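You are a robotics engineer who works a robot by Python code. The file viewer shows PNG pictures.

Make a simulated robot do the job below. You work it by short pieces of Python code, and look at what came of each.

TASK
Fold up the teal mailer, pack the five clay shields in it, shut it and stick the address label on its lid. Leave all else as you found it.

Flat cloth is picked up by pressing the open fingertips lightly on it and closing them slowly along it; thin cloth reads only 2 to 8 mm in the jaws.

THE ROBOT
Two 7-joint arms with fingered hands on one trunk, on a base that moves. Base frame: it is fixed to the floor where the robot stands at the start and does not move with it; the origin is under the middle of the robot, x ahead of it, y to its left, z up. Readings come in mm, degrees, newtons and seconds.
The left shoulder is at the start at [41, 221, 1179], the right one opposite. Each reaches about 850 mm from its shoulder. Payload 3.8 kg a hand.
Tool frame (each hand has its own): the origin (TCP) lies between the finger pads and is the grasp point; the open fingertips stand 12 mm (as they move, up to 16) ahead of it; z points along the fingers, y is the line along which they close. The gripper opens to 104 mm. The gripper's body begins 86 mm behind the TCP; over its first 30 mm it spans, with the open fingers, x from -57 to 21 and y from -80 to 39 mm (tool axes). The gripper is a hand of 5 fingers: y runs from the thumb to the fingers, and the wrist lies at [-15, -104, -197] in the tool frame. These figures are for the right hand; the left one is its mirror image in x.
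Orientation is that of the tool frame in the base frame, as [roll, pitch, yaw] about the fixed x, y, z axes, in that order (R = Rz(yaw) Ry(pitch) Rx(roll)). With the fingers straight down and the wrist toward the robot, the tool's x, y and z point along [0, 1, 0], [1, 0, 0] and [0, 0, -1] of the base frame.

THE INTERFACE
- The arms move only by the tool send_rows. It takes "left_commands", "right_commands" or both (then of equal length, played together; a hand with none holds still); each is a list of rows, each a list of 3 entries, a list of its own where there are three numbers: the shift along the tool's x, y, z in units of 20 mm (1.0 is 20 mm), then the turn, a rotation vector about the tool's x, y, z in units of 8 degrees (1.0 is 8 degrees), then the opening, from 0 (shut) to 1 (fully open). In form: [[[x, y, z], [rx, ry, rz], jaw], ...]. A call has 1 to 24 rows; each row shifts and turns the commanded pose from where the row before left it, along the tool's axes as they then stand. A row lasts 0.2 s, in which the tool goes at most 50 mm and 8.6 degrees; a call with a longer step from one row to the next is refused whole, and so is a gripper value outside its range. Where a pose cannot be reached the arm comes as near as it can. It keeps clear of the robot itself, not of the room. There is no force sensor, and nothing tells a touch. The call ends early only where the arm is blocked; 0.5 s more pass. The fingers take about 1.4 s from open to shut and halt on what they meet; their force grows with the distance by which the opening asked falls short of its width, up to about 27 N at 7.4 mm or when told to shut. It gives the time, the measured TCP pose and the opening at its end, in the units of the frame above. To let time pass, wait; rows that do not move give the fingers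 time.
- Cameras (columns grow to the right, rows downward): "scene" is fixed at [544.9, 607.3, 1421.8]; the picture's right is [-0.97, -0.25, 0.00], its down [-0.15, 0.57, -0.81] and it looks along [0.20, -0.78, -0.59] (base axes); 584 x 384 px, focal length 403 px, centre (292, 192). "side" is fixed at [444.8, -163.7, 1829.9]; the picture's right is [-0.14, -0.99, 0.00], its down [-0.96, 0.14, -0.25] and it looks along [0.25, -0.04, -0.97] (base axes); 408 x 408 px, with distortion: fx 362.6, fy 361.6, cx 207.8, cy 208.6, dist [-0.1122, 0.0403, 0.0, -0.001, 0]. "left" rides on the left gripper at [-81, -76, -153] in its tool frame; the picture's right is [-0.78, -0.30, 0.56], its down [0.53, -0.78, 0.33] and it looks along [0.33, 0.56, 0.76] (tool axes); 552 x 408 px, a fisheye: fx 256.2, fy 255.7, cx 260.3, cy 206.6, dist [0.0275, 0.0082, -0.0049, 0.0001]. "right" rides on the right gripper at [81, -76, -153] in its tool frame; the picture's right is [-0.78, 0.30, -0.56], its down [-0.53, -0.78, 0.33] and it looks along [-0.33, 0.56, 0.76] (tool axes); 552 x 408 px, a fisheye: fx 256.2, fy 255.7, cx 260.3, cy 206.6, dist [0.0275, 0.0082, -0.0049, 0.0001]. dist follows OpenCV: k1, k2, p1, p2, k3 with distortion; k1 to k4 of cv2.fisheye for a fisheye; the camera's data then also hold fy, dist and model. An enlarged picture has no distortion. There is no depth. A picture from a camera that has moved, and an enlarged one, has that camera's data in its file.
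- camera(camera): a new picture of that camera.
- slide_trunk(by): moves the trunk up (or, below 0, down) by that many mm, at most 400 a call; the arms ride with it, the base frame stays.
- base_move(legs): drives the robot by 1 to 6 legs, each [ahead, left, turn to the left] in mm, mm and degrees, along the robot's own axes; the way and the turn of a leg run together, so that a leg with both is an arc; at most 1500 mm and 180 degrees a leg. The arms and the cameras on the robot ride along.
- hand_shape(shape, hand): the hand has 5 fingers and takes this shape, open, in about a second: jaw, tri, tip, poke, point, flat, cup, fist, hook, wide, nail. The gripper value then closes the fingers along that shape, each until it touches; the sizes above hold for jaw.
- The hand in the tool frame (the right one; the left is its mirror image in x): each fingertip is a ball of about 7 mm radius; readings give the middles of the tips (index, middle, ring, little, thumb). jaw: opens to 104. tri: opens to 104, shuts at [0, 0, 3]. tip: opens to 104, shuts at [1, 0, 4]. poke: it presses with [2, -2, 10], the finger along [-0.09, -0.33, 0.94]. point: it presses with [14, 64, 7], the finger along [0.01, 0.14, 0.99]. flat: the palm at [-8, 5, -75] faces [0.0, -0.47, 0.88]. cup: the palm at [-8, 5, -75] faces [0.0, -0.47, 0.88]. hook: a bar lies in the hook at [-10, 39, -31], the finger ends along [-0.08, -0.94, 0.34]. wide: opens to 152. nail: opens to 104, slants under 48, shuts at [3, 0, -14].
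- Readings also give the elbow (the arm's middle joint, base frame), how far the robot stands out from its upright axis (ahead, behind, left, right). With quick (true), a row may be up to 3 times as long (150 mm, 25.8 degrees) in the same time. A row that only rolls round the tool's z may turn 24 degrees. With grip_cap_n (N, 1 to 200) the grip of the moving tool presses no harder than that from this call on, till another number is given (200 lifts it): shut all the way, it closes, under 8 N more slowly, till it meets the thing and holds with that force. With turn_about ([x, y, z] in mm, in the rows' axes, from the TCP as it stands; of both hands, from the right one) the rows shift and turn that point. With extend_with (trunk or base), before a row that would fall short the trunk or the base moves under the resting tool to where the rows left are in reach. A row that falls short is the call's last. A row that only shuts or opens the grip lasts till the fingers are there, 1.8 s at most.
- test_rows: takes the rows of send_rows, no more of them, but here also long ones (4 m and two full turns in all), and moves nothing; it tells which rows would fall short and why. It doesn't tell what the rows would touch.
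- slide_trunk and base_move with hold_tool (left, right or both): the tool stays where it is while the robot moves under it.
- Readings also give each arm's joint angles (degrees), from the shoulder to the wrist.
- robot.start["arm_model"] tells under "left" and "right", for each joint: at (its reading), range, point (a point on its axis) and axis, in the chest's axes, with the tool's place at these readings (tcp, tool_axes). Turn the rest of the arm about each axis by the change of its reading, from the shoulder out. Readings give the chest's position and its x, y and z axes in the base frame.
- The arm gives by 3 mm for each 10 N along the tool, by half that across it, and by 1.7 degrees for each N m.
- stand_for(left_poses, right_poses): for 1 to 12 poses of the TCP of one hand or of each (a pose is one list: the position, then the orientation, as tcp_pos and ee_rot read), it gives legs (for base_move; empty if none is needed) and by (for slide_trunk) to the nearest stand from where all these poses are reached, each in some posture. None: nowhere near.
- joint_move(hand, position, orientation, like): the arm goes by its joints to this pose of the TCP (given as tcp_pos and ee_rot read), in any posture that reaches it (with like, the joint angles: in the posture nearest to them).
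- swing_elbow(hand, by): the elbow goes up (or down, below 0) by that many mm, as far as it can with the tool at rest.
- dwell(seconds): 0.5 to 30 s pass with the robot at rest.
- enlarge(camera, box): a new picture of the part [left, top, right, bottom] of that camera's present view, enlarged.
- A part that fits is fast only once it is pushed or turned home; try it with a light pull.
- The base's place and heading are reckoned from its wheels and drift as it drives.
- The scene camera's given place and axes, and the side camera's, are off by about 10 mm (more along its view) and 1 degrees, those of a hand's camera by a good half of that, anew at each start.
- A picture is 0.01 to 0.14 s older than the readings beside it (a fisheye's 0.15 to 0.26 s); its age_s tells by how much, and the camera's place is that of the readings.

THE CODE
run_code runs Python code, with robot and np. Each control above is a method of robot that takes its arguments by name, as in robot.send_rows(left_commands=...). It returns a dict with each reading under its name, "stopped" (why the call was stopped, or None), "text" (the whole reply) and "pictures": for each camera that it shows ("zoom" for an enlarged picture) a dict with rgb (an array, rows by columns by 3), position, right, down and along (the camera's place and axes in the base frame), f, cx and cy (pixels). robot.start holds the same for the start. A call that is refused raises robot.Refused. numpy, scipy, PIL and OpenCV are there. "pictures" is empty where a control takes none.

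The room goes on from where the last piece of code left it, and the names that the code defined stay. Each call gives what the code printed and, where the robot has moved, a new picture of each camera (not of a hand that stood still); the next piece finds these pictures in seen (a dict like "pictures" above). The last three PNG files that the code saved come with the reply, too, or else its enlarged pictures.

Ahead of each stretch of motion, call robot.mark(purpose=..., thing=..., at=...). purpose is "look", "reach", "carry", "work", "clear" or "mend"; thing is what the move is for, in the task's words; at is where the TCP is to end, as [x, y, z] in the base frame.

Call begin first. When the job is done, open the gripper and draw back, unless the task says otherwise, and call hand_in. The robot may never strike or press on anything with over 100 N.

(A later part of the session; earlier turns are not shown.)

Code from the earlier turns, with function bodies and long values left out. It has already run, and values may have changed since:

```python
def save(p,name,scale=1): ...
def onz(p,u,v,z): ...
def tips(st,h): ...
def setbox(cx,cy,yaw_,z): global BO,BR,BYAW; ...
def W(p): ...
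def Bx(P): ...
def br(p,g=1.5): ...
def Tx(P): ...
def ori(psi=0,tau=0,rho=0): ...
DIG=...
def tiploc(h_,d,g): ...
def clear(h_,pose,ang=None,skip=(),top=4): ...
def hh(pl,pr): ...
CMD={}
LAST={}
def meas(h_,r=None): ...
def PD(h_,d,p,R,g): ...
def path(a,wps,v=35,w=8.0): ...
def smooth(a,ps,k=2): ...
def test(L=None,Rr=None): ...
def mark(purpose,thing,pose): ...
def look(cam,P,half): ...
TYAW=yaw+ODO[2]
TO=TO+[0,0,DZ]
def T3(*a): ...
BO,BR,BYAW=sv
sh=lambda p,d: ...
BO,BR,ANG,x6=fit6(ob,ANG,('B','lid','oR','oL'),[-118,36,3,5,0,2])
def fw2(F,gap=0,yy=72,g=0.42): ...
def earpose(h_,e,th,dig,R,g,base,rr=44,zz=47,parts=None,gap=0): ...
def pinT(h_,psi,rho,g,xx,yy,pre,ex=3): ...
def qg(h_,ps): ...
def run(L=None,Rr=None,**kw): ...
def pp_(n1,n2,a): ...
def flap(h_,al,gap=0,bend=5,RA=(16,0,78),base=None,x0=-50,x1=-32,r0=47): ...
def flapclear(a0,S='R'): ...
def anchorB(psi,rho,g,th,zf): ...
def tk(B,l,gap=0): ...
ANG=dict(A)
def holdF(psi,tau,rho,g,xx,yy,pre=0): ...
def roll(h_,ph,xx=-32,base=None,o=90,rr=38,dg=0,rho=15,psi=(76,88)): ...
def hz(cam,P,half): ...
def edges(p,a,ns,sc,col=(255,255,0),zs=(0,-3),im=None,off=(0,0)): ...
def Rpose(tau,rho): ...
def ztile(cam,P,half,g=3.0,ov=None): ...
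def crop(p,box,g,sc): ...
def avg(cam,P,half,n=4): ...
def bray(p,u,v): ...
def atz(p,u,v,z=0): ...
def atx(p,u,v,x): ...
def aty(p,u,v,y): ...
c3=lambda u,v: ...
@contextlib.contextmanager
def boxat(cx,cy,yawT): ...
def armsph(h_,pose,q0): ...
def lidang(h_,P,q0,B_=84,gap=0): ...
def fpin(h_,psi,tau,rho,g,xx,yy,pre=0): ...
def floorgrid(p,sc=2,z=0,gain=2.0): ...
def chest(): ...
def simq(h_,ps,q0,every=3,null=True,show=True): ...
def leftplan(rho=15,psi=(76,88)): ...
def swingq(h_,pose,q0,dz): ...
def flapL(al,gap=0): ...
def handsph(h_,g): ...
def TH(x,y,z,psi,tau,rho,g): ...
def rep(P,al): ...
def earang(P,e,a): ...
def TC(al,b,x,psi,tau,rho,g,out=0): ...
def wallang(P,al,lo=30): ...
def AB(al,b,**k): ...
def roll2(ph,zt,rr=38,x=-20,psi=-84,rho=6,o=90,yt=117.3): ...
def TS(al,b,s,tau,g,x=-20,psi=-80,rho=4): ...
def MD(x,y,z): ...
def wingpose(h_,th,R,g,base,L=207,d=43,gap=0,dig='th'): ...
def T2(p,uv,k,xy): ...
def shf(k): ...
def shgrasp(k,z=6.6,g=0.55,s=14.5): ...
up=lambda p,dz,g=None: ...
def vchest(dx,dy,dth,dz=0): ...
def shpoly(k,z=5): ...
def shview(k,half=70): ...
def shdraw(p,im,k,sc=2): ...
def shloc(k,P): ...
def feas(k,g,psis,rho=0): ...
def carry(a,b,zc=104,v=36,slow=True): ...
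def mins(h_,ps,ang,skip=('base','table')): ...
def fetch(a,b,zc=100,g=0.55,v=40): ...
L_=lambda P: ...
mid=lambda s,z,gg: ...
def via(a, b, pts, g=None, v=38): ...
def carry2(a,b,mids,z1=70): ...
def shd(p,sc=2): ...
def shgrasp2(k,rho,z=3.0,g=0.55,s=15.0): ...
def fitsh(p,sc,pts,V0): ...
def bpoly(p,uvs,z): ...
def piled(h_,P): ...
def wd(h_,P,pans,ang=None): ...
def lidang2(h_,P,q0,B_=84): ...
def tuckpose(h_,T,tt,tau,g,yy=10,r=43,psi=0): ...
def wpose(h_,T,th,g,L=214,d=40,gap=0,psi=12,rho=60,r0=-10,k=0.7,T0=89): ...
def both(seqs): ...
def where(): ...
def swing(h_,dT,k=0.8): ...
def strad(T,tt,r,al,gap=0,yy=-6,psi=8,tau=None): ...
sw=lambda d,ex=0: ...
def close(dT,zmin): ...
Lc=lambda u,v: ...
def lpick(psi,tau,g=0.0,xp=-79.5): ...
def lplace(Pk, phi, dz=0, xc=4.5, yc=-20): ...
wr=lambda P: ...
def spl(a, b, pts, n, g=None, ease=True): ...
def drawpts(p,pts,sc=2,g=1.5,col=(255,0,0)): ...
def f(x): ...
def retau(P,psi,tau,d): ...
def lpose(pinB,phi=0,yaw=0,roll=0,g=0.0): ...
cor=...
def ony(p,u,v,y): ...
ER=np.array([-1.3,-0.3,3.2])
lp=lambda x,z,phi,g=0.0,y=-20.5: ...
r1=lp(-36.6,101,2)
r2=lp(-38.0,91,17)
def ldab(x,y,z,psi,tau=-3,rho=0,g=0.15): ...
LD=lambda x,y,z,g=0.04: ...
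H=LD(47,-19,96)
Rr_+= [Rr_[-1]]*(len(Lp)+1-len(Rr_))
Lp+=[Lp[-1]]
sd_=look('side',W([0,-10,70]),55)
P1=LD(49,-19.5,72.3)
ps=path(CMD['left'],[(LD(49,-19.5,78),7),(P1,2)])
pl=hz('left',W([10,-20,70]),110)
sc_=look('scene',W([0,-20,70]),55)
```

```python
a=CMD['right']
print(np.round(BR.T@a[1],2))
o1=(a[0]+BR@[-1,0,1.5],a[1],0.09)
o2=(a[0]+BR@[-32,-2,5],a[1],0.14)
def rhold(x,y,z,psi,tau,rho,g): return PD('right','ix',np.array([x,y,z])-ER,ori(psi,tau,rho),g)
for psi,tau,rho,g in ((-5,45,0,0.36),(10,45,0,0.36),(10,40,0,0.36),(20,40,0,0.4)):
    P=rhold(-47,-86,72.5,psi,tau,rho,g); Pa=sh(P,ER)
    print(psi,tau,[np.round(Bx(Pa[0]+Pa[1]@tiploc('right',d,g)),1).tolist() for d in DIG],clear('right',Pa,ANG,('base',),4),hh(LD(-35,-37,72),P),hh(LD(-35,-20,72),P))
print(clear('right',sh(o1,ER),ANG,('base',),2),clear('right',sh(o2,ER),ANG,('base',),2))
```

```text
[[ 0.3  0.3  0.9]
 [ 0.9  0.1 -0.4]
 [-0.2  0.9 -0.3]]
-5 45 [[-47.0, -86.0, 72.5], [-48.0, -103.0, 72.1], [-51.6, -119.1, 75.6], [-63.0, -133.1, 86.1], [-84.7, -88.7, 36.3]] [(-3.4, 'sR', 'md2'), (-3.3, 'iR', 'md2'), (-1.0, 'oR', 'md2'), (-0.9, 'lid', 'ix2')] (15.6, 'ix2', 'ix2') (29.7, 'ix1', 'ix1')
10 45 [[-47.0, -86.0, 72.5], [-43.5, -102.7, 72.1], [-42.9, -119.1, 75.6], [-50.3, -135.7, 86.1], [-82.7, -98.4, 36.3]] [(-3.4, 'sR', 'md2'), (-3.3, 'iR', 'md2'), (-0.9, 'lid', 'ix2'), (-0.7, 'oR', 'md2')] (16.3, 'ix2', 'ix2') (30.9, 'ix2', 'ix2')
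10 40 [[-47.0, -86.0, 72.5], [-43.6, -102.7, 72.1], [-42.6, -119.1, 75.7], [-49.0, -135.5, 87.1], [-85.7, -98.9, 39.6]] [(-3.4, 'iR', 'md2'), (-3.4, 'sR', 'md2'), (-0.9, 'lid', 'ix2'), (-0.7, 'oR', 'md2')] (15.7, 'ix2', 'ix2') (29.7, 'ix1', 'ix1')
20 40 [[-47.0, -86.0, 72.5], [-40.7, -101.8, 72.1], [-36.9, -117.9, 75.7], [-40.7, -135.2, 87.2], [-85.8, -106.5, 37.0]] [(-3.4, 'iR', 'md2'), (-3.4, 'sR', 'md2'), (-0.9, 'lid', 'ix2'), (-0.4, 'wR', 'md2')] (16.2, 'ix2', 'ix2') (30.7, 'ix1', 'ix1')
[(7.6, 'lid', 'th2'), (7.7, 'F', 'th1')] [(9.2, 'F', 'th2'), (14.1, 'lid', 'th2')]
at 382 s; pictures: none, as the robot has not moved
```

```python
HP=rhold(-45,-86,71.0,-8,47,-7,0.36); HPu=sh(HP,[-7,0,12])
Pa=sh(HP,ER); print([np.round(Bx(Pa[0]+Pa[1]@tiploc('right',d,0.36)),1).tolist() for d in DIG],clear('right',Pa,ANG,('base',),6))
o1b=sh(o1,[-3,0,0])
pp=path(a,[(o1,5)])+[o1b]+path(o1b,[(o2,10)])
mid=spl(o2,HPu,[(Tx(W([-80,-55,92])),0.5)],6)
mid=[(p[0],p[1],g) for p,g in zip(mid,np.linspace(0.18,0.36,6))]
Rr_=pp+mid+path(HPu,[(sh(HP,[0,0,4]),6),(HP,2)])
for P in Rr_: print(np.round(Bx(P[0])),round(P[2],2),clear('right',sh(P,ER),ANG,('base',),2),hh(CMD['left'],P))
test(None,Rr_)
```

```text
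[[-45.0, -86.0, 71.0], [-46.8, -102.8, 72.7], [-51.3, -118.2, 78.1], [-63.6, -130.2, 90.0], [-82.1, -91.4, 34.5]] [(-2.8, 'sR', 'md2'), (-2.7, 'iR', 'md2'), (-2.4, 'lid', 'ix2'), (-0.4, 'oR', 'md2'), (0.7, 'wR', 'md2'), (1.1, 'eFR', 'md2')]
[-40. -19.  91.] 0.09 [(7.6, 'lid', 'th2'), (7.7, 'F', 'th1')] (39.8, 'th1', 'ix2')
[-43. -19.  91.] 0.09 [(7.7, 'F', 'th1'), (7.7, 'lid', 'th2')] (42.7, 'th1', 'ix2')
[-52. -20.  92.] 0.11 [(8.1, 'F', 'th2'), (8.5, 'lid', 'th2')] (50.8, 'th0', 'ix1')
[-62. -20.  93.] 0.12 [(8.8, 'F', 'th2'), (9.5, 'lid', 'th2')] (58.3, 'th0', 'ix2')
[-71. -21.  95.] 0.14 [(9.2, 'F', 'th2'), (14.1, 'lid', 'th2')] (65.9, 'th0', 'ix2')
[-75. -31.  95.] 0.18 [(9.4, 'F', 'th2'), (17.0, 'lid', 'th2')] (66.8, 'th0', 'ix2')
[-78. -43.  95.] 0.22 [(10.8, 'F', 'th2'), (20.7, 'lid', 'th2')] (68.8, 'th0', 'ix1')
[-80. -56.  91.] 0.25 [(10.7, 'F', 'th2'), (22.3, 'lid', 'th2')] (71.1, 'th0', 'ix1')
[-78. -69.  83.] 0.29 [(8.6, 'F', 'th2'), (21.4, 'lid', 'th2')] (73.6, 'th0', 'ix1')
[-75. -81.  73.] 0.32 [(8.5, 'F', 'th2'), (18.1, 'lid', 'ix2')] (77.3, 'th0', 'ix1')
[-72. -91.  64.] 0.36 [(8.4, 'F', 'th2'), (9.2, 'iR', 'md2')] (81.2, 'th0', 'ix1')
[-68. -91.  60.] 0.36 [(5.2, 'sR', 'md2'), (5.3, 'iR', 'md2')] (79.7, 'th1', 'ix1')
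[-65. -91.  56.] 0.36 [(1.2, 'sR', 'md2'), (1.3, 'iR', 'md2')] (77.5, 'th1', 'ix1')
[-65. -91.  54.] 0.36 [(-0.8, 'sR', 'md2'), (-0.7, 'iR', 'md2')] (77.8, 'th1', 'ix1')
[-65. -91.  52.] 0.36 [(-2.8, 'sR', 'md2'), (-2.7, 'iR', 'md2')] (78.1, 'th1', 'ix1')
right 15 every row is in reach
right fingertips at the last pose, as now bent (base frame): [[617.0, -149.0, 859.0], [620.0, -167.0, 862.0], [616.0, -182.0, 865.0], [609.0, -197.0, 874.0], [610.0, -156.0, 854.0]]
at 382 s; pictures: scene, side
```

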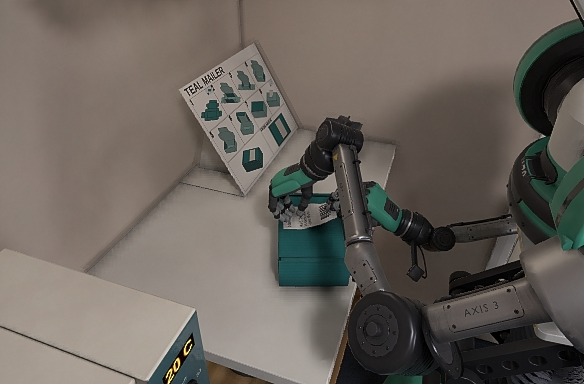

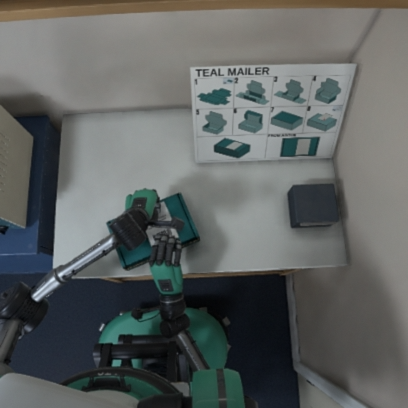

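```python
P1b=sh(P1,[0,0,-1.3])
mark('clear','address label',o2)
Rr_=pp+[pp[-1]]
run([P1b]*len(Rr_),Rr_)
print(np.round(Bx(tips(LAST['r'],'right')),1)); print(np.round(Bx(tips(LAST['r'],'left')),1))
pl=hz('left',W([10,-20,70]),110); sc_=look('scene',W([0,-20,70]),55)
save(drawpts(pl,cor,2,1.3),'a.png'); save(drawpts(sc_,cor,2,1.4),'b.png')
```

```text
left tcpB [ 34.6 -26.6  79.1] err [-4.6  1.4  4.6] rot [-0.  -0.3  0. ] gap 3.7 q [ 49.   8. -56.  98.  16. -94.  60.] elbT [-251.  261.  175.]
right tcpB [-72.  -21.5  99.1] err [-1.1 -0.6  4.5] rot [-0.1 -0.3 -0.2] gap 18.9 q [-31.  15. -26. 122.  39.  37. -60.] elbT [-615. -261.  130.]
[[-61.7 -16.  109.9]
 [-67.1 -31.1 113.2]
 [-75.8 -44.6 118.5]
 [-91.1 -54.5 128.2]
 [-77.  -25.4  82.1]]
[[ 40.4 -36.2  74.1]
 [ 46.3 -19.2  73.4]
 [ 52.5  -3.7  76.3]
 [ 61.2   8.7  85.7]
 [ 25.7 -22.9  75.9]]
at 384 s; pictures: scene, right, side, a.png, b.png
```

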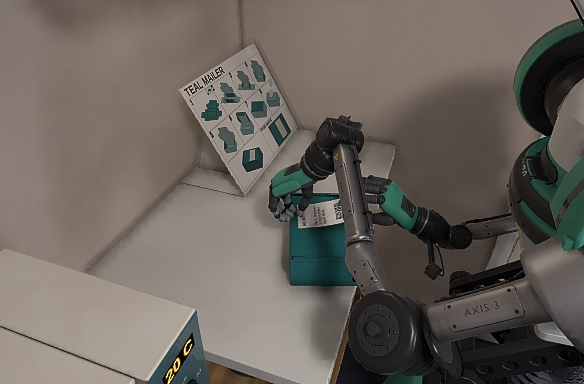

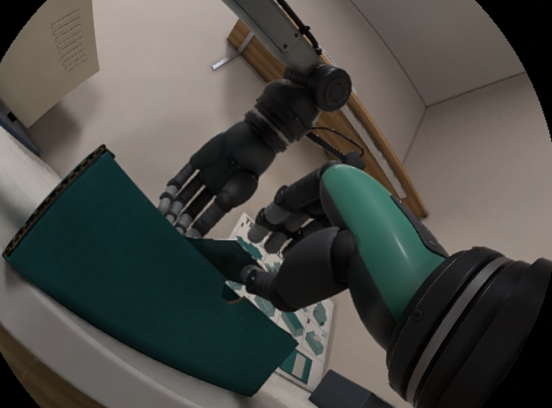

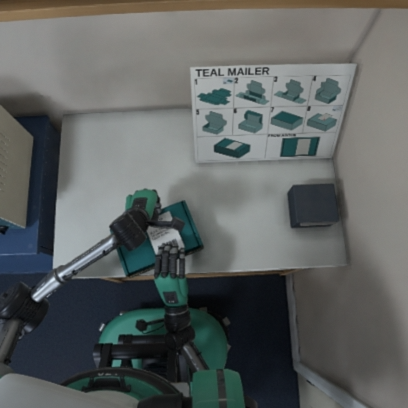

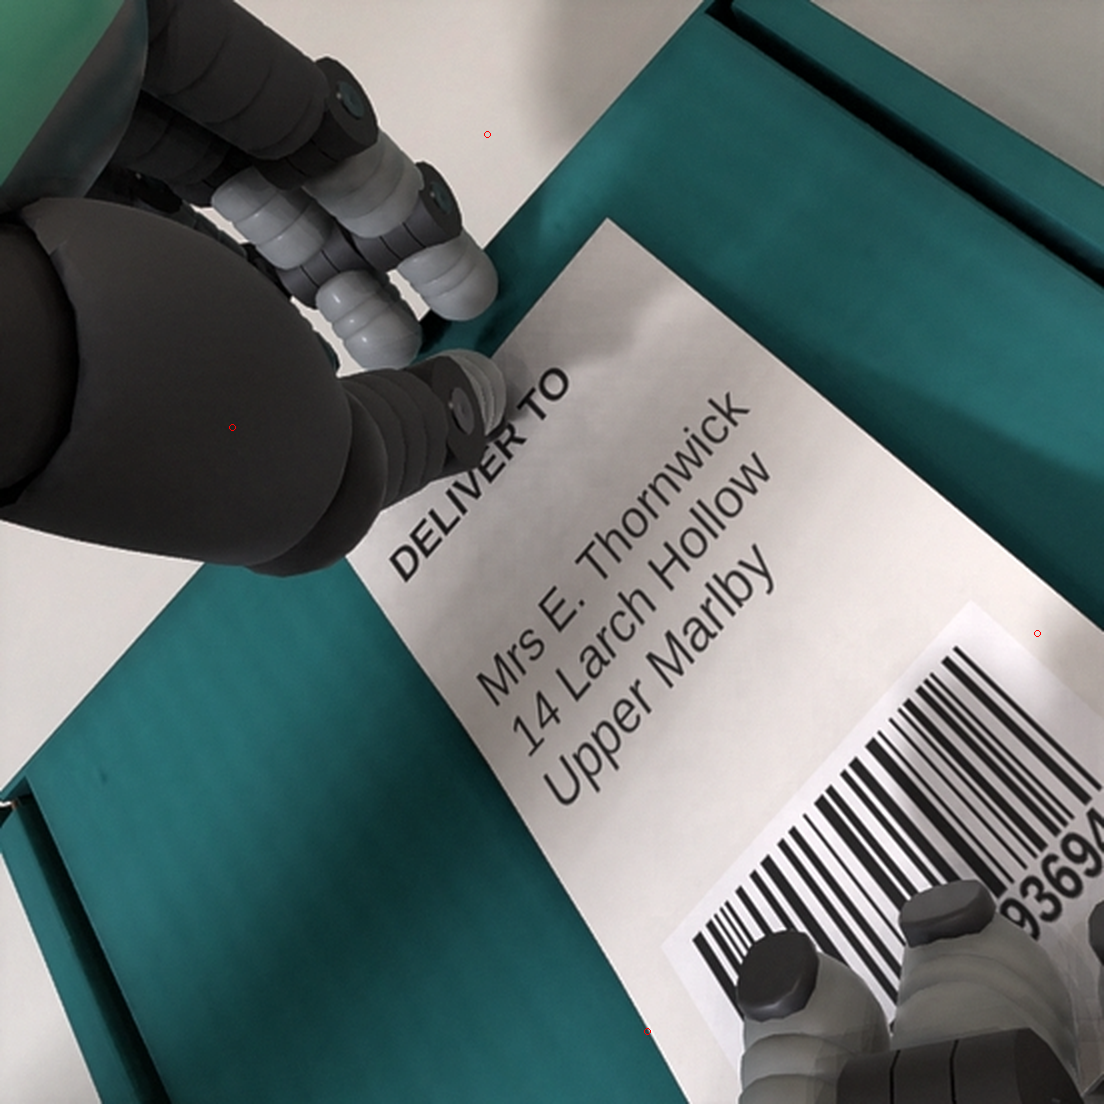

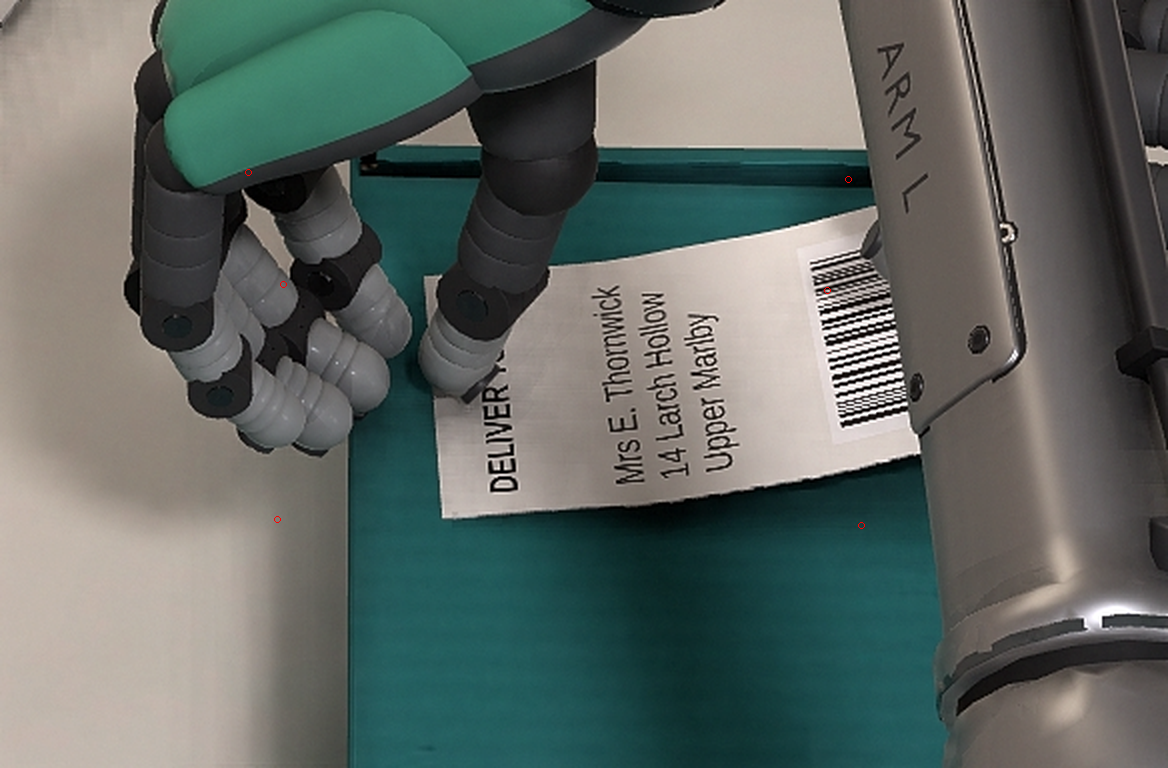

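```python
tpR=tips(LAST['r'],'right')
ph=hz('right',tpR[4]+[0,0,8],45); pl2=hz('left',W([-60,-20,80]),70); sd_=avg('side',W([-20,-10,70]),55)
save(br(ph,2.2),'a.png',2); save(br(pl2,1.3),'b.png',2); save(drawpts(sd_,cor,2.5,1.6),'c.png')
print(LAST['r']['right_fingertips']); print(LAST['r']['text'][:1500])
```

```text
[[6.2, 14.2, 3.7], [-10.2, 13.9, 4.1], [-26.6, 14.6, 0.3], [-43.0, 17.4, -11.9], [-1.5, -18.0, 2.1]]
t: 383.6
left_tcp_pos: [693.7, -68.5, 883.3]
left_ee_rot: [-175.3, 4.9, 84.0]
left_finger_gap: 3.7
left_shape: jaw
left_fingertips: [[-6.6, 9.2, 4.9], [11.4, 8.8, 4.0], [27.8, 9.0, -0.3], [41.5, 12.0, -11.2], [0.7, -9.4, 3.9]]
left_joint angles: [49.2, 8.0, -56.3, 98.0, 15.9, -93.5, 59.8]
left_elbow: [488.5, 262.3, 979.1]
right_tcp_pos: [589.0, -89.4, 903.3]
right_ee_rot: [107.0, 12.7, 83.5]
right_finger_gap: 18.9
right_shape: jaw
right_fingertips: [[6.2, 14.2, 3.7], [-10.2, 13.9, 4.1], [-26.6, 14.6, 0.3], [-43.0, 17.4, -11.9], [-1.5, -18.0, 2.1]]
right_joint angles: [-30.9, 15.0, -26.2, 121.9, 39.1, 37.4, -60.0]
right_elbow: [77.9, -223.5, 934.6]
left joints allow a turn about the tool's z of: [150.0, -40.0]
right joints allow a turn about the tool's z of: [20.0, -80.0]
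trunk travel left (down, up): [-256.0, 201.0]
robot x, y, heading: [219.0, 50.9, -5.4]
stands out: [541.0, 384.0, 343.0, 347.0]
chest position: [215.7, 48.7, 1183.7]
chest axes: [[0.9897, -0.0961, -0.1063], [0.0967, 0.9953, 0.0001], [0.1058, -0.0103, 0.9943]]
at 384 s; pictures: a.png, b.png, c.png
```

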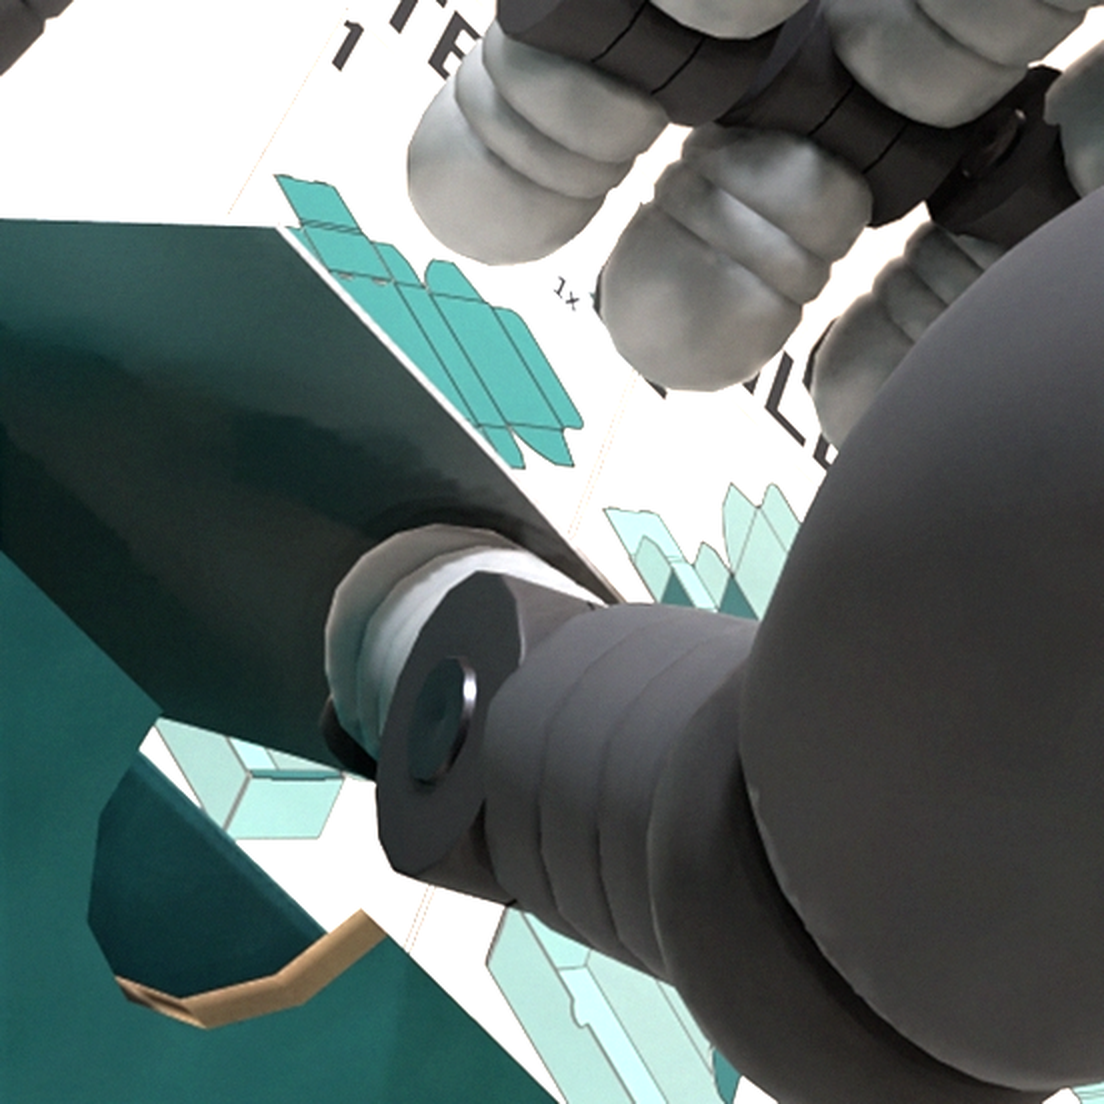

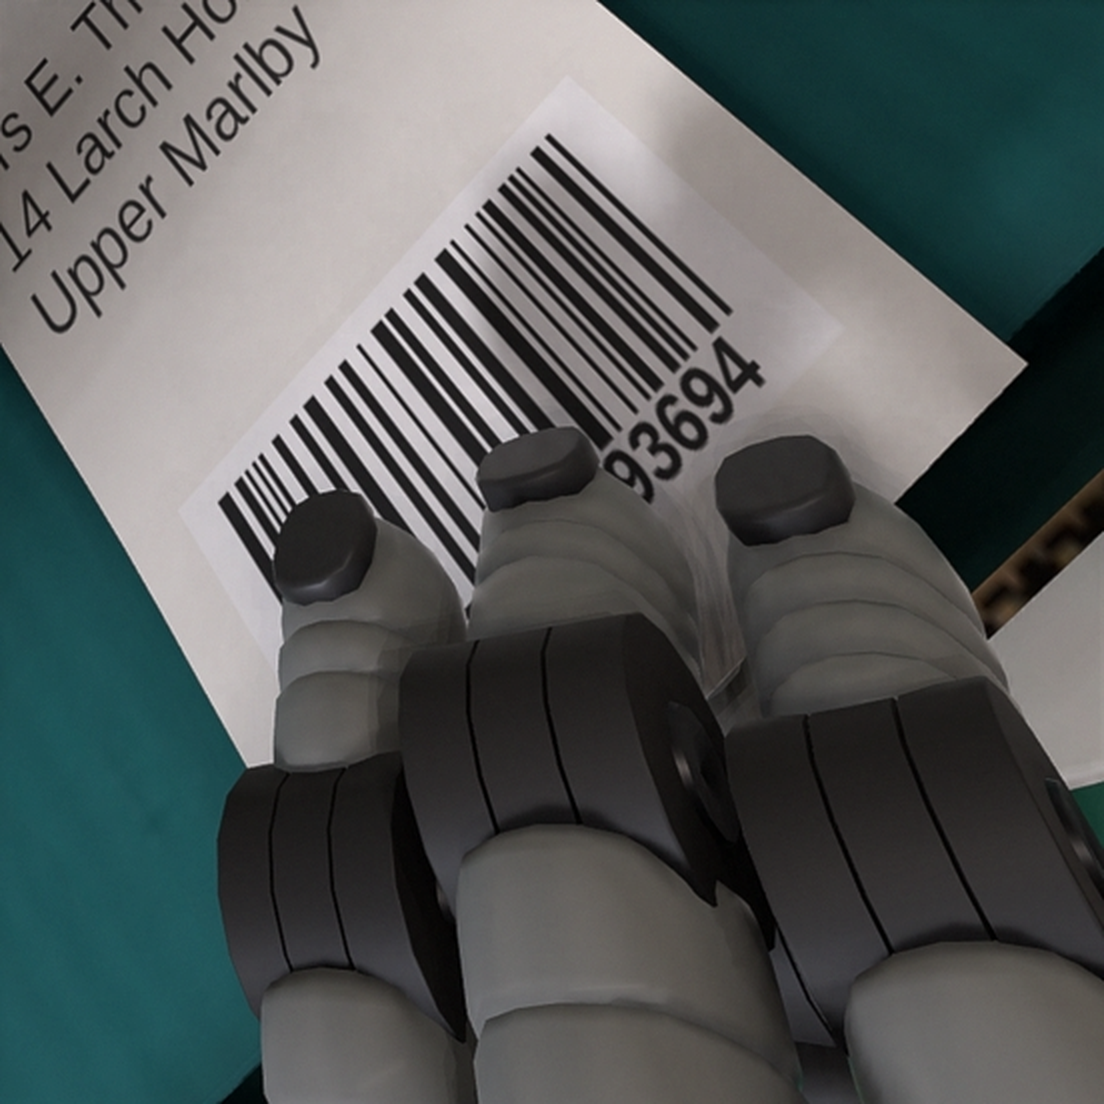

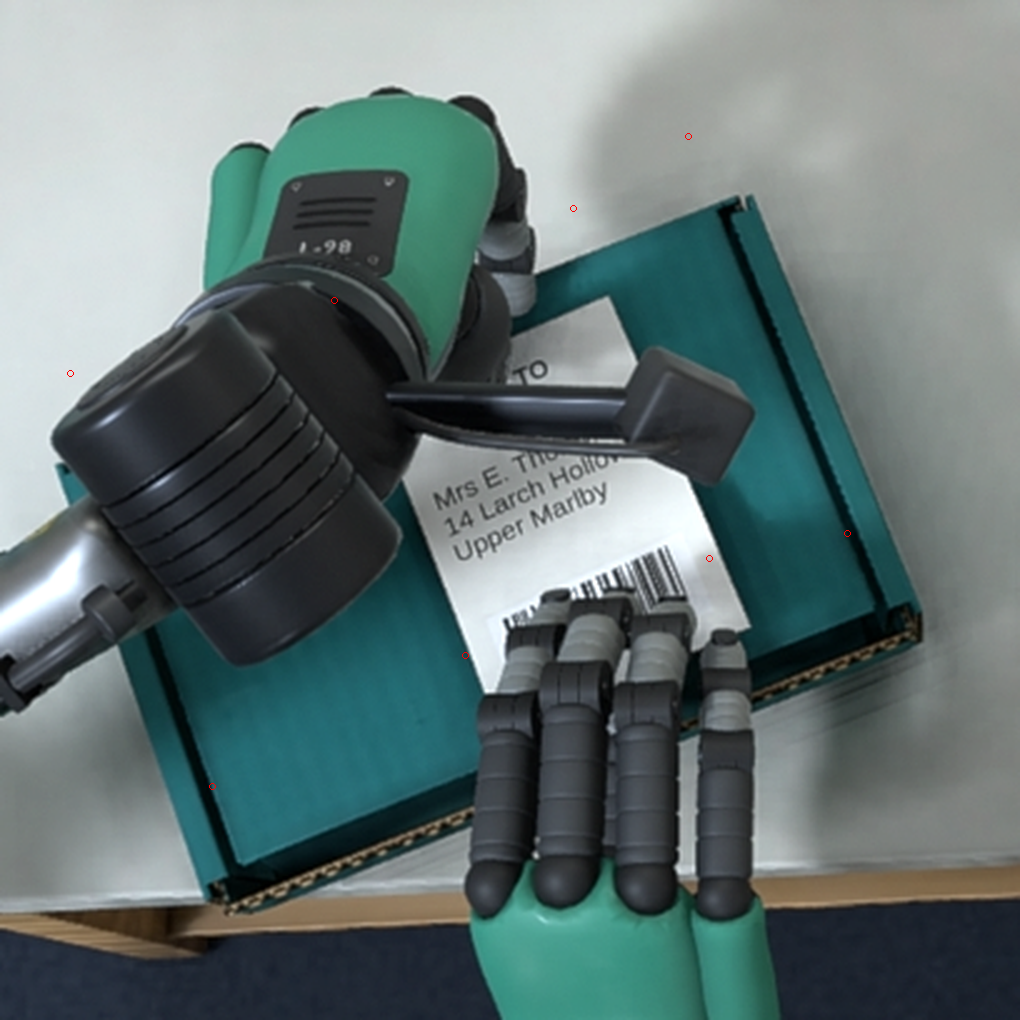

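```python
print([round(p[2],3) for p in Rr_], CMD['right'][2])
sc_=avg('scene',W([-20,-10,60]),75)
save(br(sc_,1.7),'a.png',2)
```

```text
[np.float64(0.09), 0.09, np.float64(0.107), np.float64(0.123), np.float64(0.14), np.float64(0.14)] 0.14
at 384 s; pictures: a.png
```

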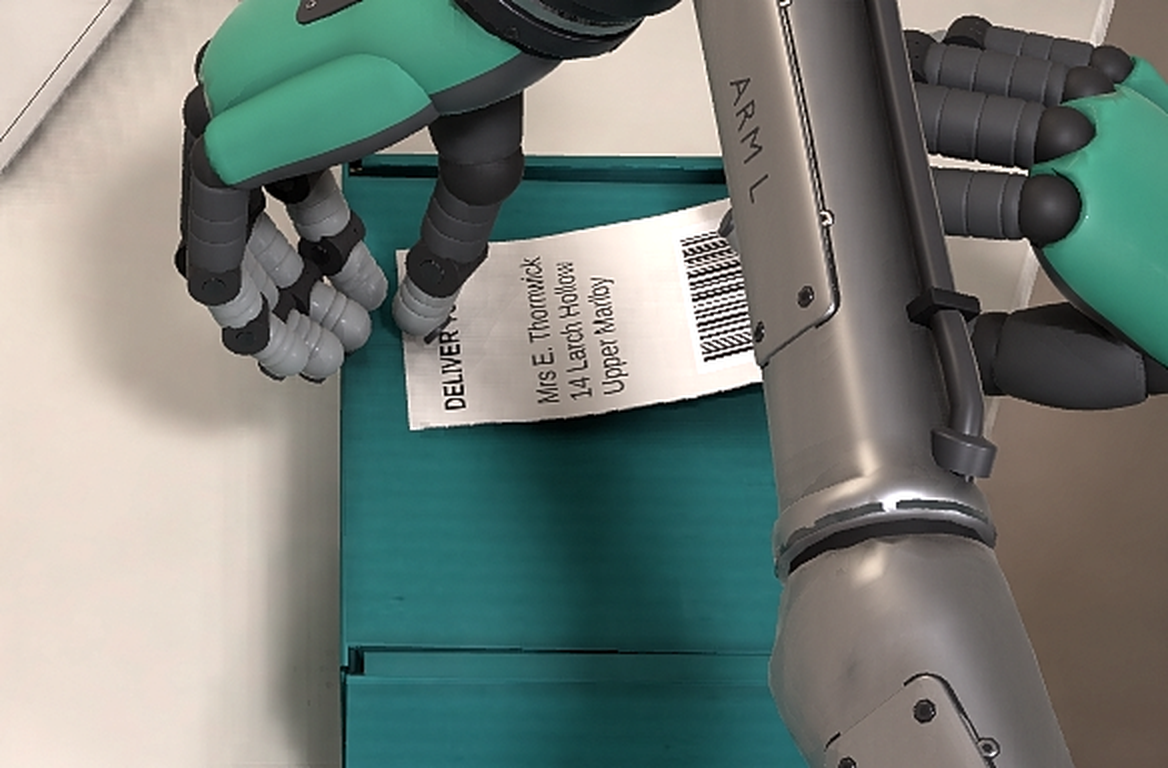

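```python
zl=W([0,0,65])[2]
print('lid'); A_=T3((sc_,342/2,177/2),(sd_,720/2.5,212/2.5)); 
A_=onz(sd_,720/2.5,212/2.5,zl); B_=onz(sd_,874/2.5,610/2.5,zl); C_=onz(sd_,240/2.5,865/2.5,zl); D_=onz(sc_,341/2,647/2,zl)
print(np.round(Bx(np.array([A_,B_,C_,D_])),1)); print(np.round(Tx(np.array([A_,B_,C_,D_])),1))
print('label')
fR=T3((sc_,397/2,251/2),(sd_,609/2.5,297/2.5)); fRl=T3((sc_,397/2,251/2),(sd_,609/2.5,297/2.5),(pl,607/2,218/2))
print(Bx(onz(sc_,410/2,430/2,W([0,0,66])[2])))
nR=T3((sd_,750/2.5,629/2.5),(pl2,1028/2,364/2))
nL=T3((ph,277/2,228/2),(sd_,485/2.5,695/2.5))
print(np.round(Bx(tips(LAST['r'],'right')),1))
for u,v in [(410,430),(480,427),(540,420),(600,412),(680,399),(760,383)]: print(np.round(ony(sc_,u/2,v/2,15.5),1))
```

```text
lid
T [  19.1 -113.4   65. ] B [ 46.5 -98.7  65. ] err [1.4 1.4]
[[ 45.  -98.4  65. ]
 [-84.4 -96.9  65. ]
 [-84.8  98.3  65. ]
 [ 47.3  97.3  65. ]]
[[  17.6 -113.6   65. ]
 [-105.  -155.1   65. ]
 [-170.    29.    65. ]
 [ -45.    71.8   65. ]]
label
T [ -8.1 -80.1  69. ] B [ 31.9 -58.3  69. ] err [0.2 0.2]
T [ -7.6 -81.5  67.7] B [ 31.9 -59.8  67.7] err [0.2 1.6 1.5]
[29.3 16.5 66. ]
T [-112.  -121.4   88.6] B [-79.9 -62.9  88.6] err [1.4 1.4]
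T [-129.5  -50.1   90.4] B [-72.7  10.3  90.4] err [5.3 5.3]
[[-61.7 -16.  109.9]
 [-67.1 -31.1 113.2]
 [-75.8 -44.6 118.5]
 [-91.1 -54.5 128.2]
 [-77.  -25.4  82.1]]
[29.3 15.5 65.2]
[10.6 15.5 66.5]
[-5.2 15.5 69.2]
[-21.   15.5  72.2]
[-41.9  15.5  77. ]
[-62.6  15.5  82.7]
at 384 s; pictures: none, as the robot has not moved
```

```python
rr=robot.camera(camera='right'); print([k for k in rr.keys()]); print(rr['text'][:600])
r0=robot.test_rows(right_commands=[[[0,0,0],[0,0,0],0.14]]); print(r0['text'])
tpR=tips(LAST['r'],'right')
pm,Rm=meas('right')
ph=avg('right',tpR[4]+[0,0,6],22,2) if False else hz('right',tpR[4]+[0,0,6],24)
save(drawpts(ph,[tpR[4],pm+Rm@tiploc('right','th',0.14)],2,2.5),'a.png')
pl3=hz('left',tpR[4]+[0,0,8],30); save(drawpts(pl3,[tpR[4]],2,1.6),'b.png')
pl4=hz('left',W([28,-30,68]),50); save(br(pl4,1.5),'c.png',2)
```

```text
['stopped', 'text', 'taken', 'pictures']
taken
every row is in reach
right fingertips at the last pose, as now bent (base frame): [[598.0, -82.0, 912.0], [596.0, -98.0, 916.0], [591.0, -113.0, 922.0], [579.0, -126.0, 930.0], [585.0, -94.0, 885.0]]
at 384 s; pictures: scene, side, a.png, b.png, c.png
```

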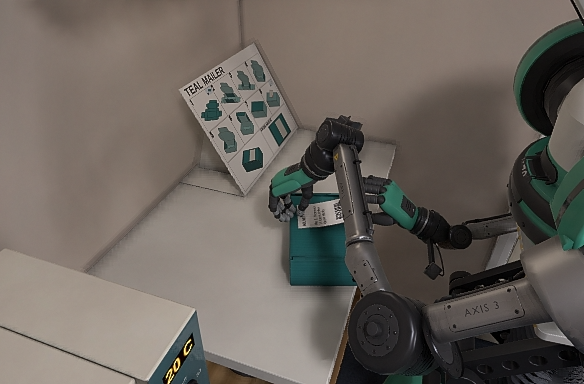

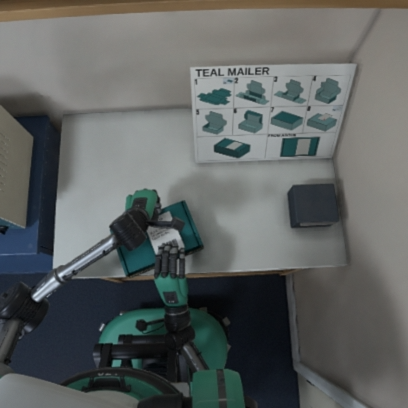

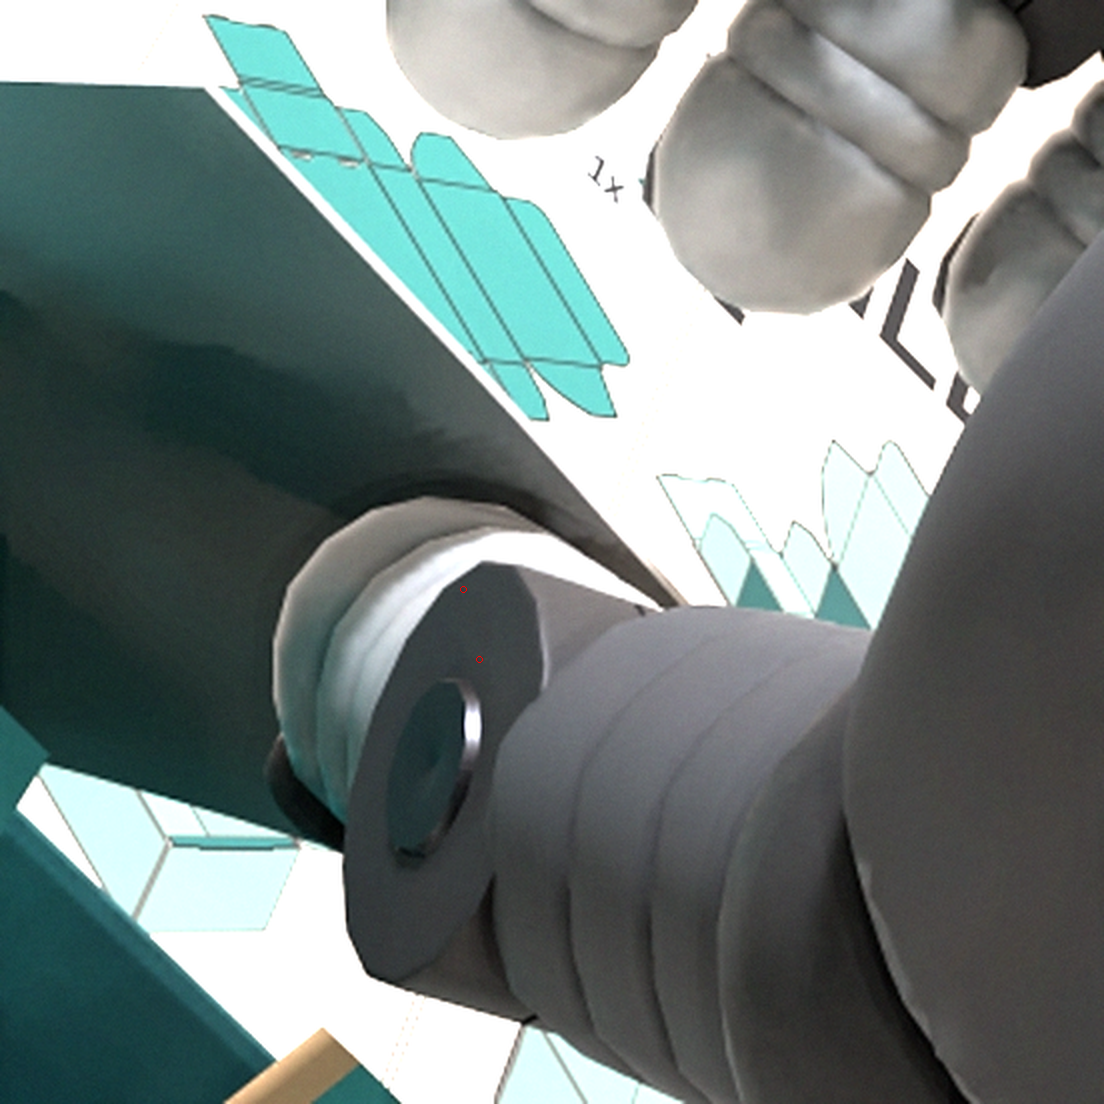

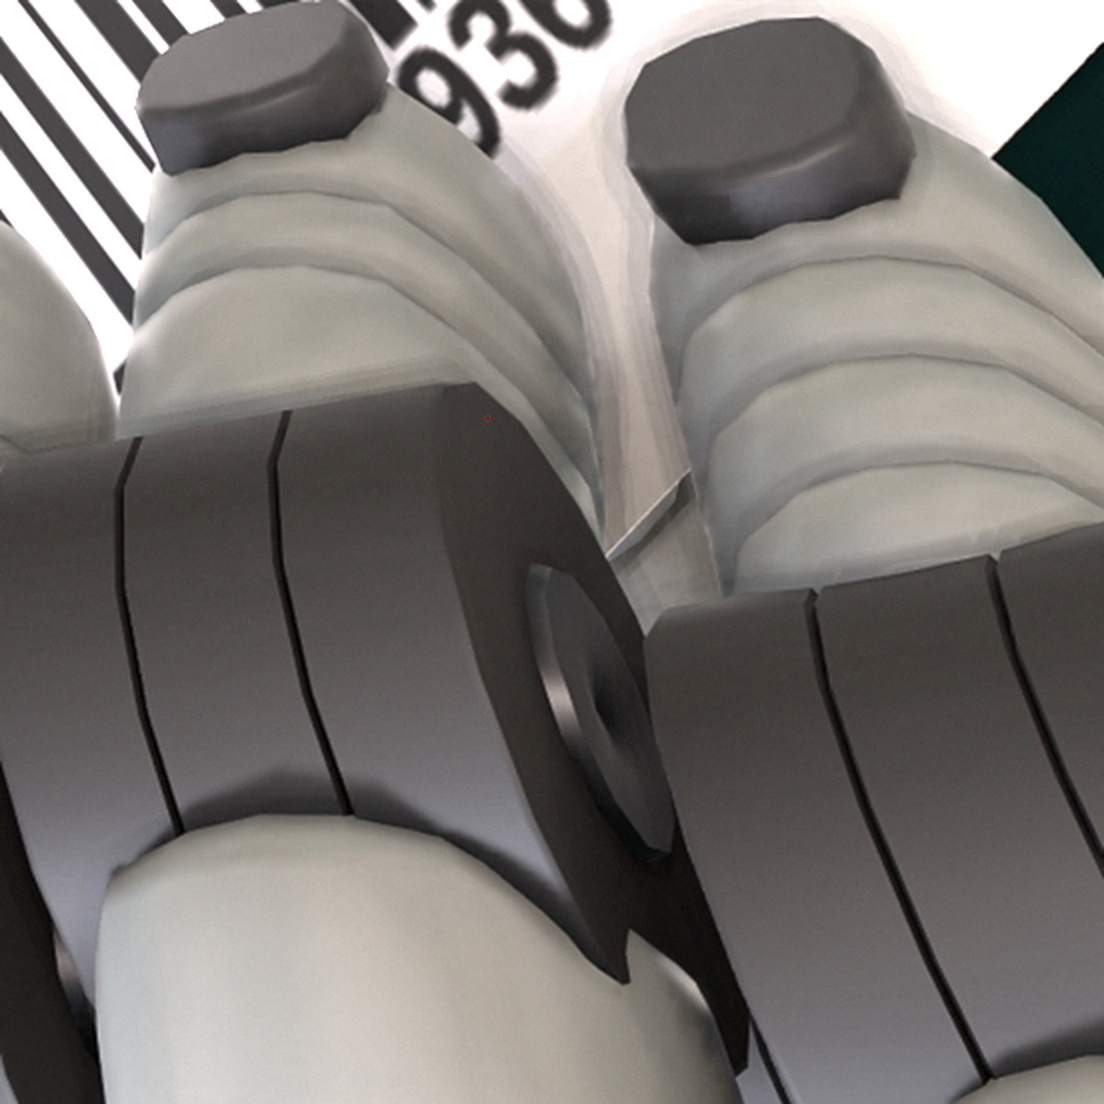

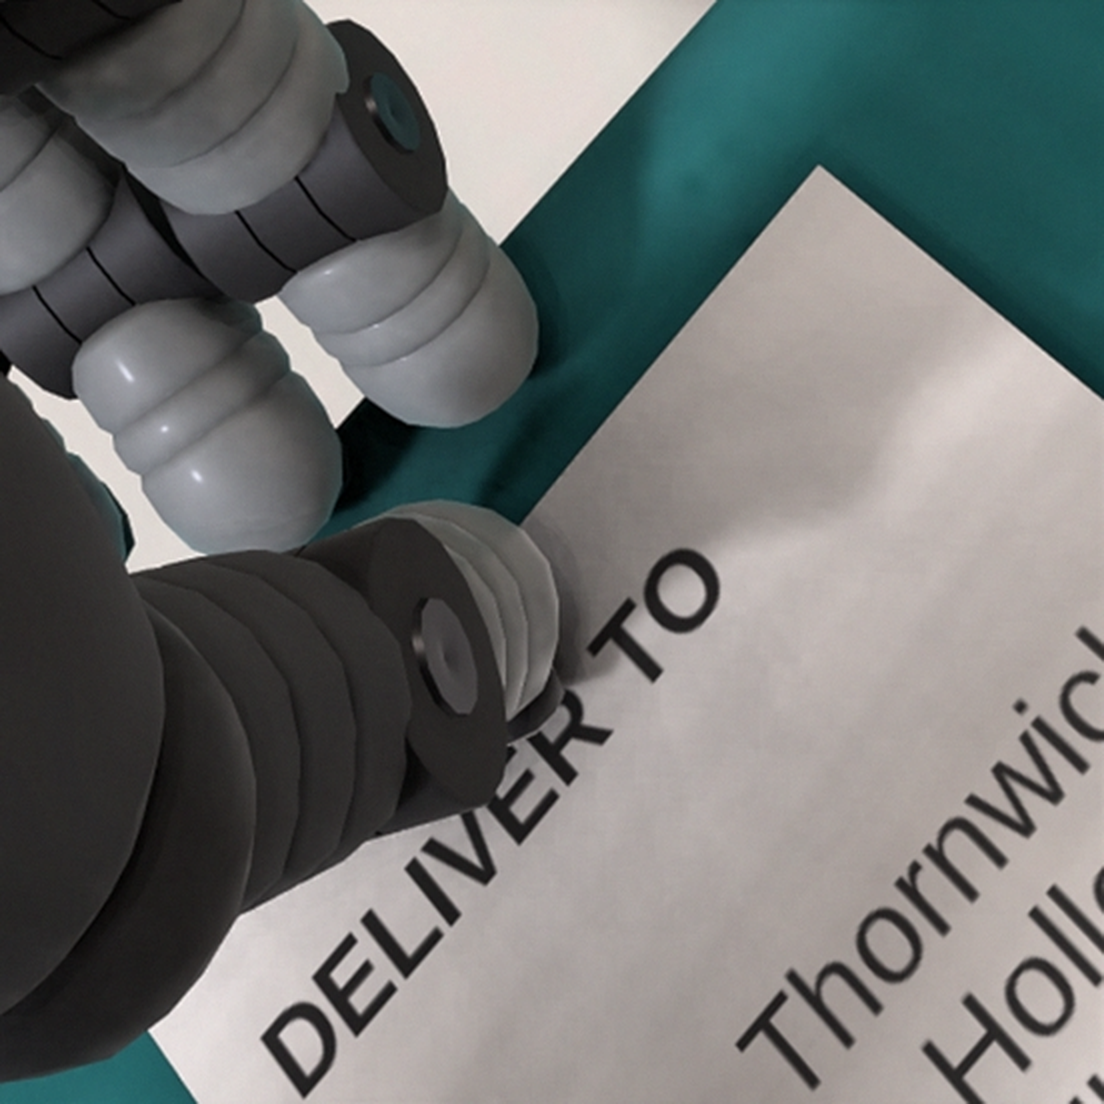

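```python
nb=W([-24,0,0]); setbox(nb[0],nb[1],BYAW-0.2,TO[2]); print(Tx(BO),BYAW-TYAW)
cor=[W(p) for p in ([70.5,98,65],[70.5,-98,65],[-60.6,98,65],[-60.6,-98,65],[62.2,18,66.3],[62.2,-58,66.3],[-52.3,18,66.3],[-52.3,-58,66.3])]
a=CMD['right']; 
q1=(a[0]+BR@[1,0,-1],a[1],0.07); q2=(a[0]+BR@[2,0,-3],a[1],0.0)
H=LD(49,-19.5,90)
Lp=path(CMD['left'],[(sh(CMD['left'],[0,0,12]),6),(H,12)])
Rr_=[a,a,q1,q2,q2,q2]
print([clear('right',sh(p,ER),ANG,('base',),1) for p in Rr_[1:4]],hh(H,q2),len(Lp))
mark('mend','address label',q2)
run(Lp,Rr_,grip_cap_n=8)
print(LAST['r']['right_fingertips']); print(np.round(Bx(tips(LAST['r'],'right')),1)); print(np.round(Bx(tips(LAST['r'],'left')),1))
pl=hz('left',W([0,-20,70]),115); sd_=avg('side',W([0,-10,70]),55); sc_=avg('scene',W([0,-20,70]),55)
save(drawpts(pl,cor,2,1.3),'a.png'); save(drawpts(sc_,cor,2,1.4),'b.png'); save(drawpts(sd_,cor,2.5,1.4),'c.png')
```

```text
[-80.1 -43.6   0. ] 19.142424606955508
[[(9.0, 'F', 'th1')], [(10.7, 'F', 'th1')], [(11.1, 'F', 'th1')]] (49.9, 'th2', 'ix2') 5
left tcpB [ 36.2 -25.9  94.9] err [-3.1  2.1  1.4] rot [ 0.1 -0.3 -0.2] gap 5.4 q [ 51.   8. -58. 102.  18. -97.  63.] elbT [-244.  259.  180.]
right tcpB [-44.8 -21.6  94.5] err [ 0.1 -0.5  2.9] rot [-0.  -0.4  0.1] gap 7.9 q [-30.  15. -26. 121.  39.  38. -60.] elbT [-612. -260.  130.]
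[[5.9, 9.0, 3.1], [-11.7, 9.0, 4.0], [-27.5, 6.9, 0.6], [-43.5, 8.8, -12.2], [0.9, -4.3, 1.1]]
[[-37.  -16.6 100.7]
 [-42.  -33.1 104.3]
 [-51.  -46.4 106.8]
 [-66.9 -56.  115.7]
 [-45.  -21.7  90. ]]
[[ 41.6 -34.3  90.3]
 [ 47.9 -18.5  89.3]
 [ 54.2  -3.   92.1]
 [ 62.9   9.3 101.6]
 [ 27.2 -22.1  91.8]]
at 385 s; pictures: scene, right, left, side, a.png, b.png, c.png
```

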